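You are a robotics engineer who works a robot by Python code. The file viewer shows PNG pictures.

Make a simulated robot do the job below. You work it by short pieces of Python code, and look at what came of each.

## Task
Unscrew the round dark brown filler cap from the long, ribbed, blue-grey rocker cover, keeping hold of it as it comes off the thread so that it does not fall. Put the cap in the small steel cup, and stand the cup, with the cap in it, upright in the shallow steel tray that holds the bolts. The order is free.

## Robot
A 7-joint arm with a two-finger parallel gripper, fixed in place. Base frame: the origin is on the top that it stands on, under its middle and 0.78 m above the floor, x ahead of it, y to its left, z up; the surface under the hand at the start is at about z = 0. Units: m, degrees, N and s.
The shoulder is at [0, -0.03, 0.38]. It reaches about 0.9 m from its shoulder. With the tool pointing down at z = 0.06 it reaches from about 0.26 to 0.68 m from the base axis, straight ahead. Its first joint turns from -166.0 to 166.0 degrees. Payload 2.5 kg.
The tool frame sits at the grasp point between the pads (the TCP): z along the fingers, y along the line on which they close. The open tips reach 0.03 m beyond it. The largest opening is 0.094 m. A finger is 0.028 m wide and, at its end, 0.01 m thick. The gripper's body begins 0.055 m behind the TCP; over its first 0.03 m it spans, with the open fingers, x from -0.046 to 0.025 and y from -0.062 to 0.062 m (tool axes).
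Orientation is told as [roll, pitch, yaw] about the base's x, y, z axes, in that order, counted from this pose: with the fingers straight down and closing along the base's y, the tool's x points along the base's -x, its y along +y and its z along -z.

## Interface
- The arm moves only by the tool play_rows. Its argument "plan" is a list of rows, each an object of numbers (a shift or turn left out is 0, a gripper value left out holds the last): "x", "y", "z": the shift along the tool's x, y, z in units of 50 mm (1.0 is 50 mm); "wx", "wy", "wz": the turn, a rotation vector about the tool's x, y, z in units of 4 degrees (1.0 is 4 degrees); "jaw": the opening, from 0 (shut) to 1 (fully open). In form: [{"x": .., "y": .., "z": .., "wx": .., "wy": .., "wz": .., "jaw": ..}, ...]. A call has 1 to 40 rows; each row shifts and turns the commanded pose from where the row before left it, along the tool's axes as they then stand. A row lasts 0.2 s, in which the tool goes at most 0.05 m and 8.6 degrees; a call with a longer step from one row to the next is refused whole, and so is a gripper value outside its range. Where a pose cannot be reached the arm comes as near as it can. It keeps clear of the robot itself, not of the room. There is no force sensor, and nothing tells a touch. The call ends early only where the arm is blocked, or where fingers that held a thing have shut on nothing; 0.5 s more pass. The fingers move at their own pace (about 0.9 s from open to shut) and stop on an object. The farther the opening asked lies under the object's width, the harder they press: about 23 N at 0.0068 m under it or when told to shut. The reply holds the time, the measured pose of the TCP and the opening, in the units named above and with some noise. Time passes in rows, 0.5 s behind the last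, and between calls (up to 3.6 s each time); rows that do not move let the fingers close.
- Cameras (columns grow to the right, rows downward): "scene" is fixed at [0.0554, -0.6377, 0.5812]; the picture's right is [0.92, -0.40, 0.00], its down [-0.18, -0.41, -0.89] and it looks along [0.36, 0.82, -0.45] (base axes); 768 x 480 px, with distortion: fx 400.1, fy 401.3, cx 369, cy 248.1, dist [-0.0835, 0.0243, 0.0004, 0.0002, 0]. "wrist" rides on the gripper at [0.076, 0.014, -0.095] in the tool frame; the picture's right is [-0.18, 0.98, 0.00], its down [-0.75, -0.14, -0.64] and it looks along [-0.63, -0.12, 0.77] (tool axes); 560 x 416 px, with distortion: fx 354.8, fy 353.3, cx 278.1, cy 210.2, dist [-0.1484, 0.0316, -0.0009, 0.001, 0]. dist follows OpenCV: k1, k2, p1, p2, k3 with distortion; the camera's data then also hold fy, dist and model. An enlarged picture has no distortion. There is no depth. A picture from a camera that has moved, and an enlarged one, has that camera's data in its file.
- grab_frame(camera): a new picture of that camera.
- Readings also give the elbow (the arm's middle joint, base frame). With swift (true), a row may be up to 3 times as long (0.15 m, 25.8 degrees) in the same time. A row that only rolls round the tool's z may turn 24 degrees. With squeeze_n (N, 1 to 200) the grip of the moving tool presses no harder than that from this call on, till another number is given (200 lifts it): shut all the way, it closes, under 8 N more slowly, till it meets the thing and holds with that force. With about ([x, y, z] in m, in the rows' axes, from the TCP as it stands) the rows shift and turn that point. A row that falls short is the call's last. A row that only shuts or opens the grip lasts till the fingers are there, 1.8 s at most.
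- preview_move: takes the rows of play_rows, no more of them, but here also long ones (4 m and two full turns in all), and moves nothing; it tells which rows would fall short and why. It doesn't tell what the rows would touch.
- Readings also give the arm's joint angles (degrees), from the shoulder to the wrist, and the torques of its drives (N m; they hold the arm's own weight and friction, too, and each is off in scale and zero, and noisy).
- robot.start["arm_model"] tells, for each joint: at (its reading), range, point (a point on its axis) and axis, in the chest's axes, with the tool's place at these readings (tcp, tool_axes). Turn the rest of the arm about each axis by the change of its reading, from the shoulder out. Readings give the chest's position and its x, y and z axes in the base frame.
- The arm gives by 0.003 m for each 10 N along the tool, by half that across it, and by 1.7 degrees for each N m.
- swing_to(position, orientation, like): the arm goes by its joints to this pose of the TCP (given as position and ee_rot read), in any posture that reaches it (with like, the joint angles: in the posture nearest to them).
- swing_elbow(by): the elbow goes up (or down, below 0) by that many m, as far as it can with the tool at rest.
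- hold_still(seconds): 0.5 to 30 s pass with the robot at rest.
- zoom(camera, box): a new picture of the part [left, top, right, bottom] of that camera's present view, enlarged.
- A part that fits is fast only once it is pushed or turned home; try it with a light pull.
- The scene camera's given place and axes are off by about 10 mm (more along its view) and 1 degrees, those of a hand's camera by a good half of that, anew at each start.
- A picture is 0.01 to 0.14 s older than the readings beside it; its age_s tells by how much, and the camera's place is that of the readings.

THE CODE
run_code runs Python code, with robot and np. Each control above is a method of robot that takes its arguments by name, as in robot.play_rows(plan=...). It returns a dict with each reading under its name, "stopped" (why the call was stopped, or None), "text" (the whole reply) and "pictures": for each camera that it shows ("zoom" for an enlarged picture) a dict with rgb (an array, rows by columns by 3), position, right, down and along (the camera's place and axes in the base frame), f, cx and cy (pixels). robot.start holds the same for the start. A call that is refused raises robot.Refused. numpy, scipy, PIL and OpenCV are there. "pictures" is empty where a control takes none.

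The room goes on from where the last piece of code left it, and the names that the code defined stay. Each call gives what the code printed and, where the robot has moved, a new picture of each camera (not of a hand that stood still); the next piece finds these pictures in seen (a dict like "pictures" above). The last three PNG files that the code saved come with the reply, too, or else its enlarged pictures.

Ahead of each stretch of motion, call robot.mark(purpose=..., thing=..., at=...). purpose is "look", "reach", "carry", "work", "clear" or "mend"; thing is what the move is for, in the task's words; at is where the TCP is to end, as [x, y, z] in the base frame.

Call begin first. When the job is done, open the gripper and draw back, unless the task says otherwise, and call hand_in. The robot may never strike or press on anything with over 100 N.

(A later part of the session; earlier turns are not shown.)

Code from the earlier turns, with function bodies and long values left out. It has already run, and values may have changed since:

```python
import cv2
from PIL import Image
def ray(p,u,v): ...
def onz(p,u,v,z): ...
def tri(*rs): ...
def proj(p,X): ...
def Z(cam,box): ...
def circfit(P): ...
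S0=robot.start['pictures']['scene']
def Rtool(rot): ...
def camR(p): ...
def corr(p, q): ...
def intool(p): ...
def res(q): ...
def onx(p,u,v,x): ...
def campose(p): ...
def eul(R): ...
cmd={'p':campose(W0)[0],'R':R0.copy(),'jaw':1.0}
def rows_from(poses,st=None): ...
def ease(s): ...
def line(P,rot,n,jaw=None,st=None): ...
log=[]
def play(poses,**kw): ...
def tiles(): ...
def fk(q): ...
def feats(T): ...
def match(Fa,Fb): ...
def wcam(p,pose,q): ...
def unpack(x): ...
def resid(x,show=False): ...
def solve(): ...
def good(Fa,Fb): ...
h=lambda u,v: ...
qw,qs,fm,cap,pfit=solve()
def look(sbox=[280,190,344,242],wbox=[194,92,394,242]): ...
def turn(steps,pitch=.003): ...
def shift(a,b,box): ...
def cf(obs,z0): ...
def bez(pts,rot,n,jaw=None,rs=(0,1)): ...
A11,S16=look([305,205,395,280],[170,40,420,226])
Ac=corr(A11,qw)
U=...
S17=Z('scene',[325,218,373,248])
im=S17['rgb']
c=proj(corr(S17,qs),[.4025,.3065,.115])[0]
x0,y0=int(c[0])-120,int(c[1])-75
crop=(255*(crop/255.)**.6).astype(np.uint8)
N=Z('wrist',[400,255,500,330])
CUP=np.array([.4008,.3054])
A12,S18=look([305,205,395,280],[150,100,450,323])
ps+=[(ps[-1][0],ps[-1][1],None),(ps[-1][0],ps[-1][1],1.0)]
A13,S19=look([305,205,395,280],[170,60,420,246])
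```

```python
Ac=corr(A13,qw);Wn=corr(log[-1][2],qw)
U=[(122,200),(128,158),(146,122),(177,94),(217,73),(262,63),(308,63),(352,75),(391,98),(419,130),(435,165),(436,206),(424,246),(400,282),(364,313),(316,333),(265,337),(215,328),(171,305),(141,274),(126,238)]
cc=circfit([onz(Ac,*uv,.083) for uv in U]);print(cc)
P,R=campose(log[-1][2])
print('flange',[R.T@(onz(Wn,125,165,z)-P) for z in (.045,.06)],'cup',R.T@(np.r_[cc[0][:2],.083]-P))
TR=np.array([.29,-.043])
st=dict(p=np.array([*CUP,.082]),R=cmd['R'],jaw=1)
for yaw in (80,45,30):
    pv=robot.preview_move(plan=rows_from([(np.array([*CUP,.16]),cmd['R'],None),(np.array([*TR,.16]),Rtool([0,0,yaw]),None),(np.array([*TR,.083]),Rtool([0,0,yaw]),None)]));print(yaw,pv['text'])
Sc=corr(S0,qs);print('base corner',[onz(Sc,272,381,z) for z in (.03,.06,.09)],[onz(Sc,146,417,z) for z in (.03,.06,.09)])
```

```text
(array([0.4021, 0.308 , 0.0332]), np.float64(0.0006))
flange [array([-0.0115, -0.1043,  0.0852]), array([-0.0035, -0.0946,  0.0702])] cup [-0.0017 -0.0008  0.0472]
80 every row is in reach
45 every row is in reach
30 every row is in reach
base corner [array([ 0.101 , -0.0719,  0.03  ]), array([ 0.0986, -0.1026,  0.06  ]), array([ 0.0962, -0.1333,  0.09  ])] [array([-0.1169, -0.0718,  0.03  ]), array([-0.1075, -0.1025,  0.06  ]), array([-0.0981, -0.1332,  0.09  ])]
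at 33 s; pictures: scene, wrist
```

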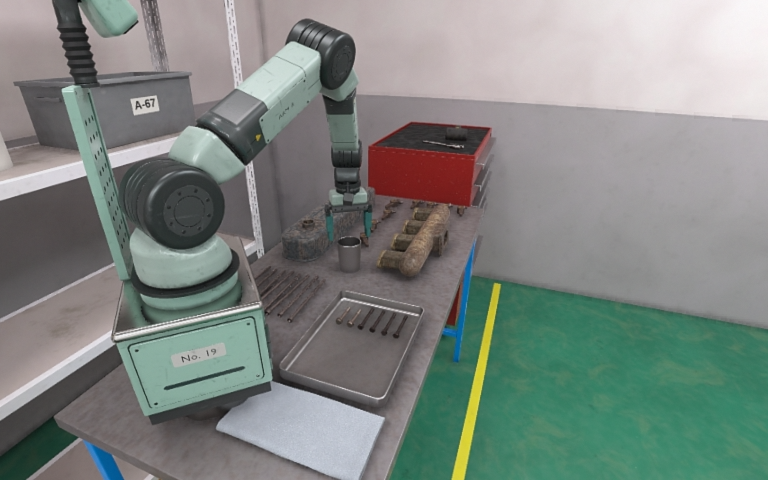

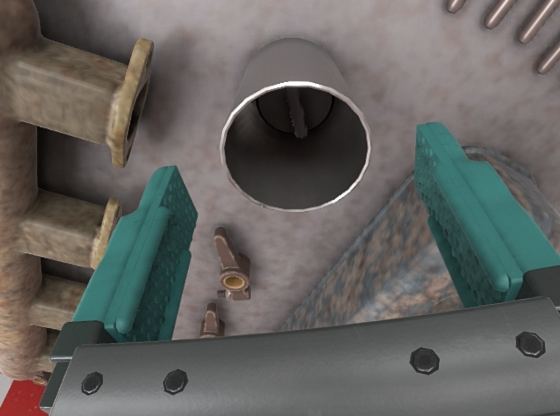

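```python
G=np.array([CUP[0]+.0005,CUP[1]+.0012,.085])
robot.mark(purpose='reach',thing='small steel cup',at=G.tolist())
ps=line(G,[0,0,80],5,jaw=.92);ps+=[(G,ps[-1][1],None),(G,ps[-1][1],0.)]
r=play(ps,squeeze_n=16)
A14,S20=look([305,205,395,280],[150,60,450,283])
print('cup',shift(S19,S20,(310,350,460,445)))
```

```text
time: 34.8
position: [0.4026, 0.307, 0.0863]
ee_rot: [0.2, 0.0, 80.2]
width: 0.0682
joint angles: [-25.5, 58.9, 21.1, 92.3, -32.2, 35.0, -16.2]
joint torques: [0.46, -21.62, 2.74, -4.03, -0.25, -0.09, 0.26]
elbow: [0.2931, 0.1261, 0.5401]
joints allow a turn about the tool's z of: [260.0, -180.0]
chest position: [-0.0005, -0.0009, 0.3794]
chest axes: [[1.0, 0.0, 0.0], [0.0, 1.0, 0.0], [0.0, 0.0, 1.0]]
stopped None
cmd [0.4013 0.3066 0.085 ] [ 0.  0. 80.] 
cam-derived [0.4026 0.3078 0.0861] [ 0.1831  0.0748 80.2456]
cup (np.float32(1.52), np.float32(-0.15), 0.99)
at 35 s; pictures: scene, wrist, a1.png, s5.png
```

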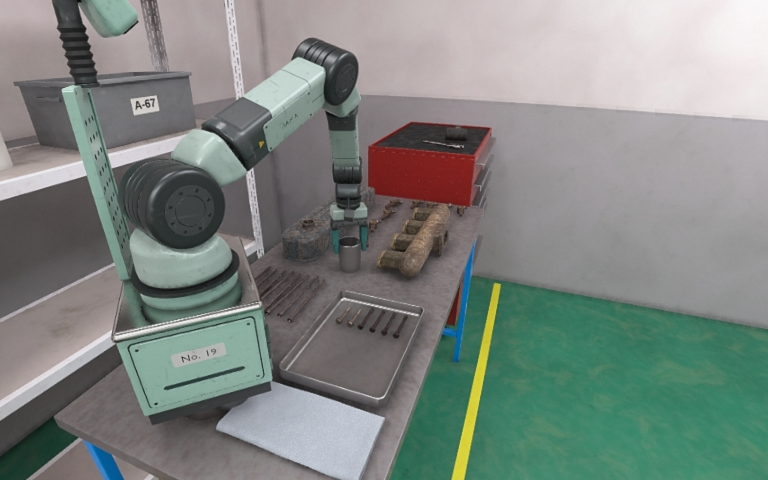

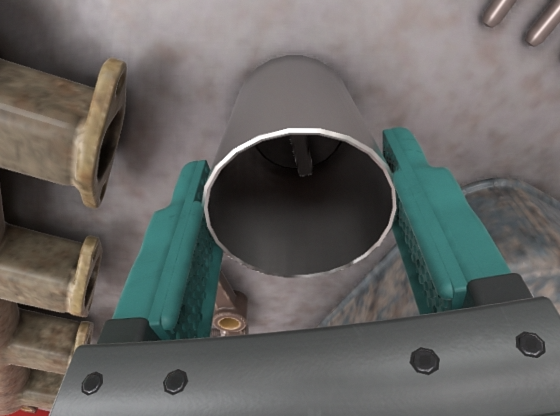

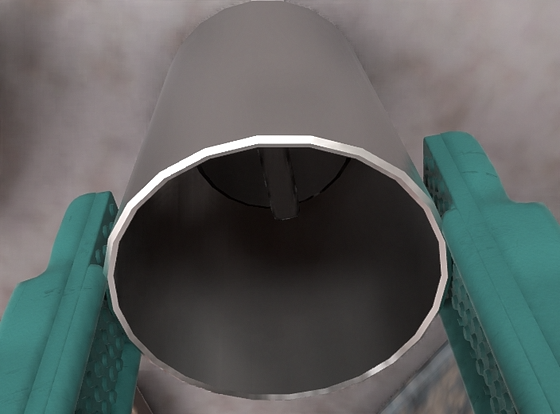

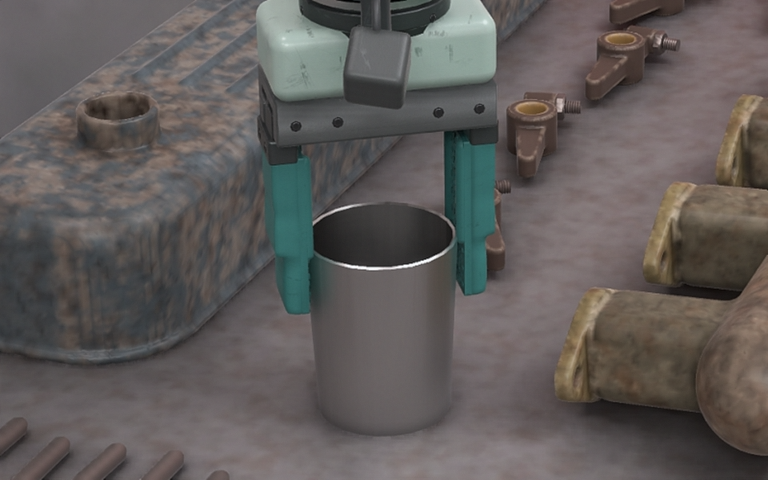

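```python
p0=cmd['p']
ps=bez([p0+[0,0,.06],p0+[0,0,.10],[*TR,.185],[*TR,.155],[*TR,.105]],[0,0,45],20,rs=(.15,.95))
print(np.array([p for p,_,_ in ps]))
pv=robot.preview_move(plan=rows_from(ps));print(pv['text'])
assert 'every row is in reach' in pv['text']
robot.mark(purpose='carry',thing='small steel cup',at=[*TR.tolist(),.087])
r=play(ps)
A15,S21=look([270,270,430,400],[150,60,450,283])
print('cup in hand',shift(A14,A15,(110,125,450,300)))
```

```text
[[ 0.4013  0.3066  0.0877]
 [ 0.4012  0.3064  0.0958]
 [ 0.4007  0.3047  0.1088]
 [ 0.3983  0.2973  0.1249]
 [ 0.3932  0.281   0.1392]
 [ 0.3859  0.2582  0.1499]
 [ 0.3773  0.2312  0.1576]
 [ 0.3678  0.2013  0.163 ]
 [ 0.3577  0.1695  0.1665]
 [ 0.3472  0.1368  0.1683]
 [ 0.3368  0.104   0.1685]
 [ 0.3266  0.0721  0.1672]
 [ 0.317   0.0418  0.1642]
 [ 0.3082  0.0142  0.1594]
 [ 0.3006 -0.0099  0.1523]
 [ 0.2945 -0.0288  0.1421]
 [ 0.291  -0.0397  0.1285]
 [ 0.2901 -0.0427  0.1158]
 [ 0.29   -0.043   0.1077]
 [ 0.29   -0.043   0.105 ]]
every row is in reach
time: 39.2
position: [0.2908, -0.043, 0.1065]
ee_rot: [-0.1, 0.3, 45.1]
width: 0.0677
joint angles: [1.3, 39.9, -1.2, 141.3, -31.6, -1.2, -15.7]
joint torques: [0.89, -15.12, 0.4, -0.34, -0.28, -0.08, 0.12]
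elbow: [0.2634, -0.0357, 0.6358]
joints allow a turn about the tool's z of: [310.0, -210.0]
chest position: [-0.0005, -0.0009, 0.3794]
chest axes: [[1.0, 0.0, 0.0], [0.0, 1.0, 0.0], [0.0, 0.0, 1.0]]
stopped None
cmd [ 0.29  -0.043  0.105] [ 0.  0. 45.] 
cam-derived [ 0.2921 -0.0406  0.1059] [ 0.1677  0.3392 45.1398]
cup in hand (np.float32(0.06), np.float32(0.05), 0.97)
at 39 s; pictures: scene, wrist, a1.png, s5.png
```

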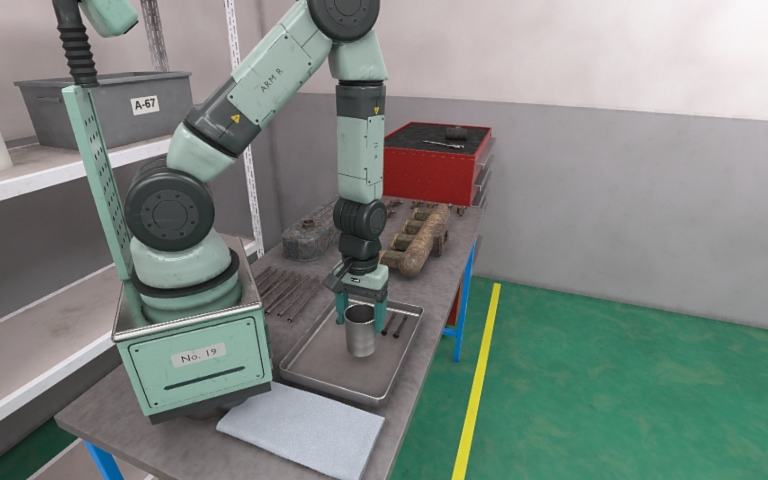

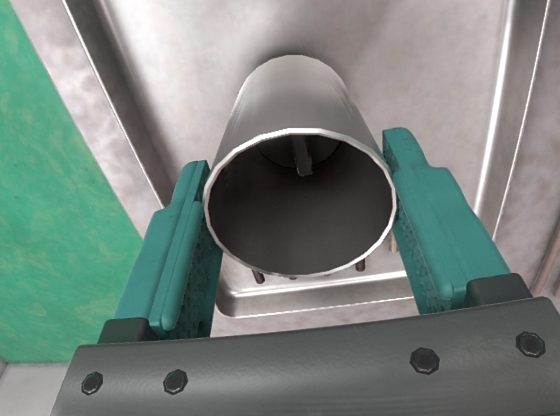

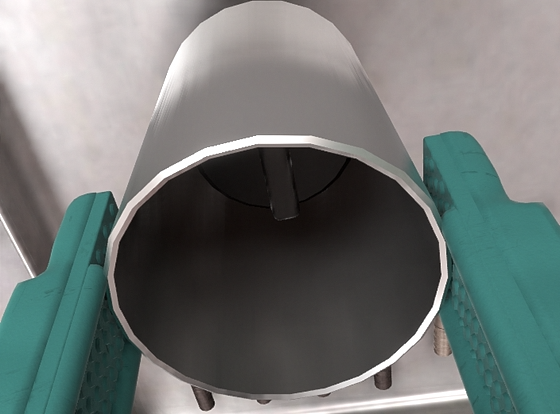

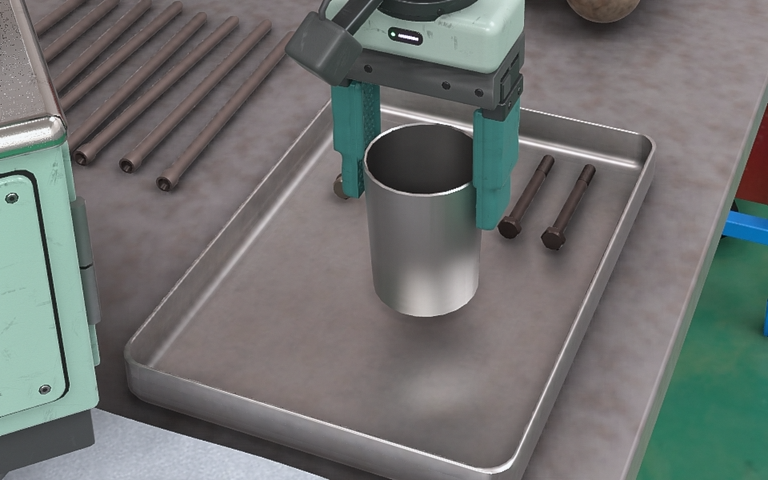

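```python
r=play(line([*TR,.086],[0,0,45],5))
A16,S22=look([270,270,430,400],[150,60,450,283])
print('cup in hand',shift(A14,A16,(110,125,450,300)),'scene',shift(S21,S22,(365,125,480,200)),np.diff(proj(corr(S21,qs),[[*TR,.104],[*TR,.085]]),axis=0))
```

```text
time: 40.5
position: [0.2922, -0.0434, 0.09]
ee_rot: [0.1, 0.5, 45.3]
width: 0.0677
joint angles: [-0.8, 43.2, -3.5, 140.7, -31.2, -4.1, -15.8]
joint torques: [1.05, -12.98, 1.77, -0.88, -0.24, -0.62, 0.19]
elbow: [0.2766, -0.0307, 0.6215]
joints allow a turn about the tool's z of: [310.0, -210.0]
chest position: [-0.0005, -0.0009, 0.3794]
chest axes: [[1.0, 0.0, 0.0001], [0.0, 1.0, 0.0], [-0.0001, 0.0, 1.0]]
stopped None
cmd [ 0.29  -0.043  0.086] [ 0.  0. 45.] 
cam-derived [ 0.2917 -0.0427  0.0894] [ 0.0837  0.3119 45.2035]
cup in hand (np.float32(-0.03), np.float32(-0.15), 0.96) scene (np.float32(-0.31), np.float32(25.27), 0.81) [[ 0.6267 28.1059]]
at 41 s; pictures: scene, wrist, a1.png, s5.png
```

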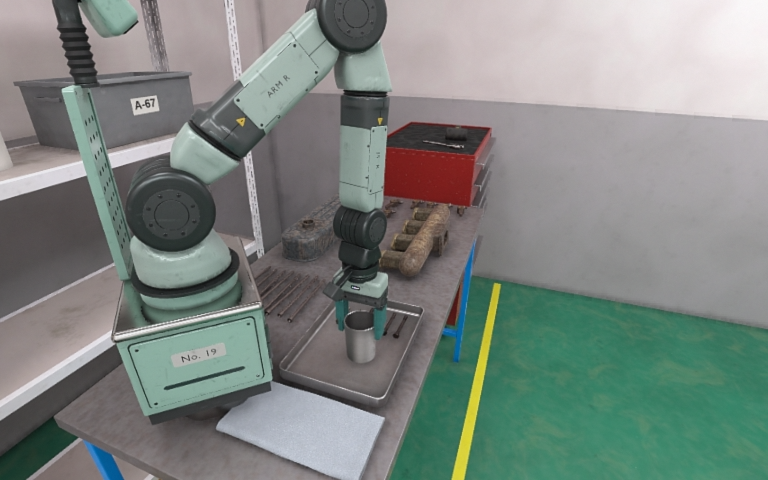

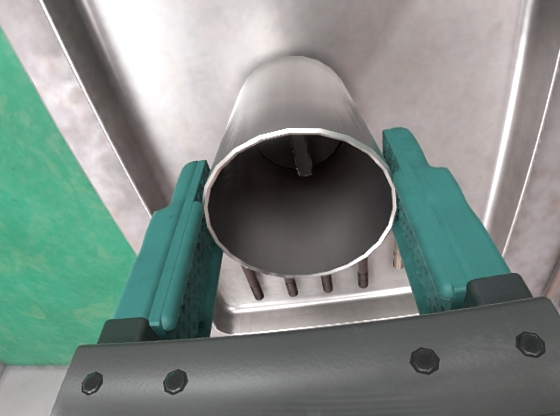

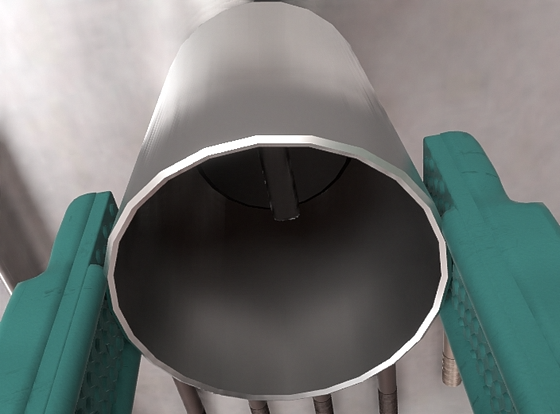

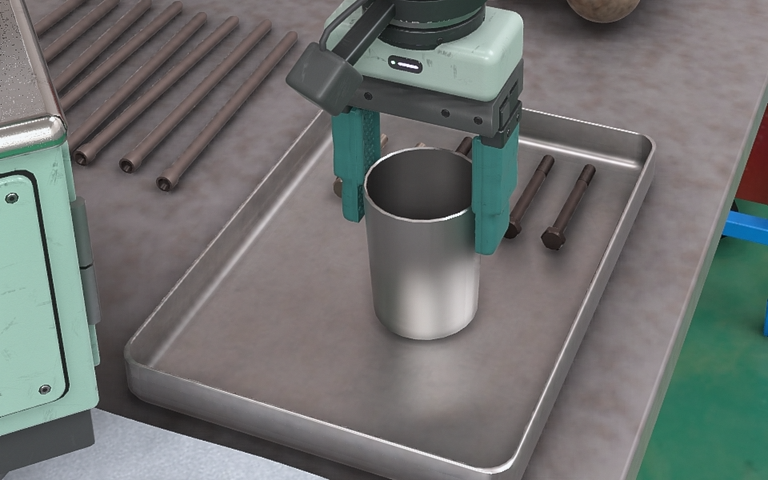

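```python
ps=[(cmd['p'].copy(),cmd['R'],1.0)]+line([*TR,.21],[0,0,45],8)
pv=robot.preview_move(plan=rows_from(ps));print(pv['text'])
assert 'every row is in reach' in pv['text']
robot.mark(purpose='clear',thing='small steel cup',at=[*TR.tolist(),.21])
r=play(ps)
A17,S23=look([260,270,440,420],[200,10,400,160])
S24=Z('scene',[270,190,390,290]);Image.fromarray(S24['rgb']).save('end.png')
```

```text
every row is in reach
time: 43.1
position: [0.2919, -0.0427, 0.2119]
ee_rot: [0.3, -0.2, 45.2]
width: 0.0937
joint angles: [23.6, 20.5, 23.1, 142.7, -23.0, 19.9, -25.2]
joint torques: [0.19, -11.15, 1.73, -3.18, -0.19, 0.07, 0.21]
elbow: [0.1519, -0.0814, 0.7138]
joints allow a turn about the tool's z of: [290.0, -190.0]
chest position: [-0.0005, -0.0009, 0.3794]
chest axes: [[1.0, 0.0, 0.0], [0.0, 1.0, 0.0], [0.0, 0.0, 1.0]]
stopped None
cmd [ 0.29  -0.043  0.21 ] [ 0.  0. 45.] 
cam-derived [ 0.2901 -0.0421  0.2108] [ 0.1943 -0.1159 45.1686]
at 43 s; pictures: scene, wrist, a1.png, s5.png, end.png
```

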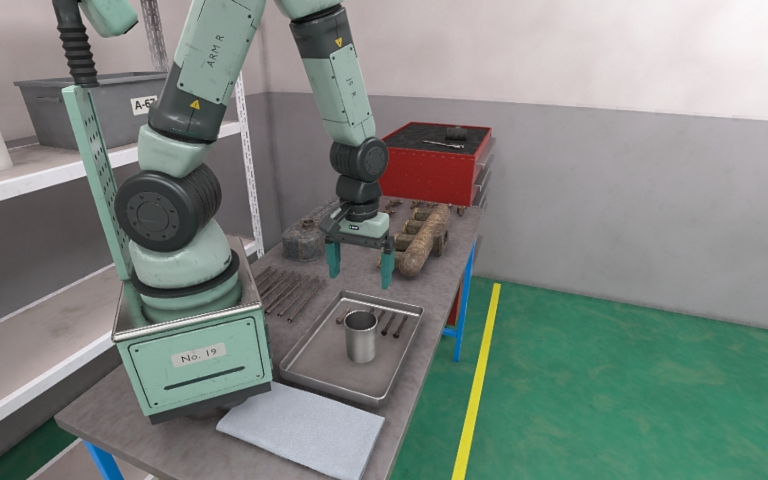

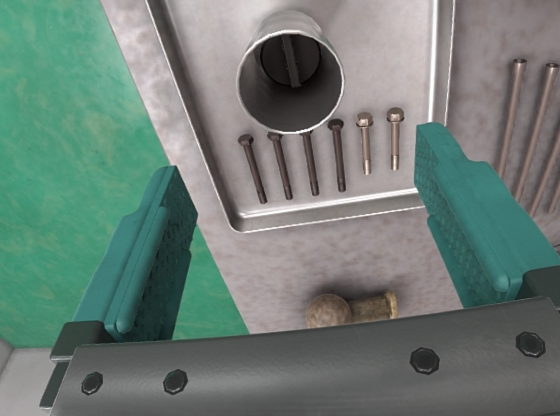

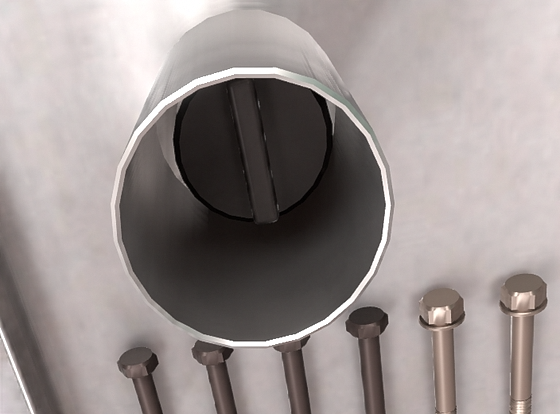

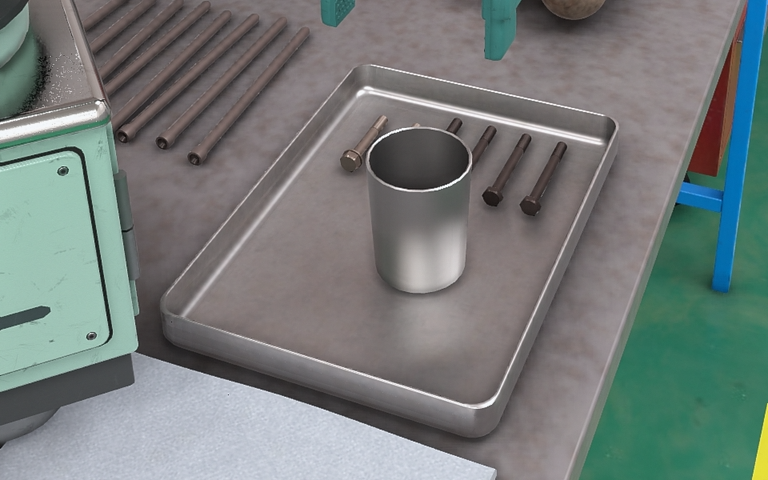

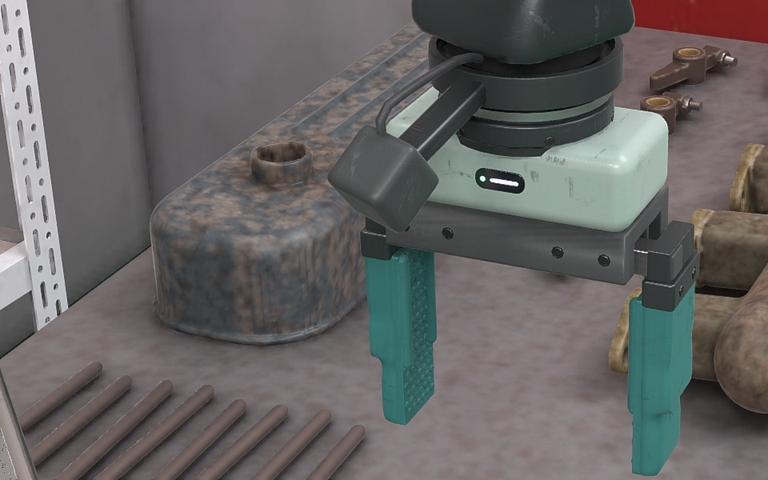

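Request:
hand_in()

```text
Handed in.
```

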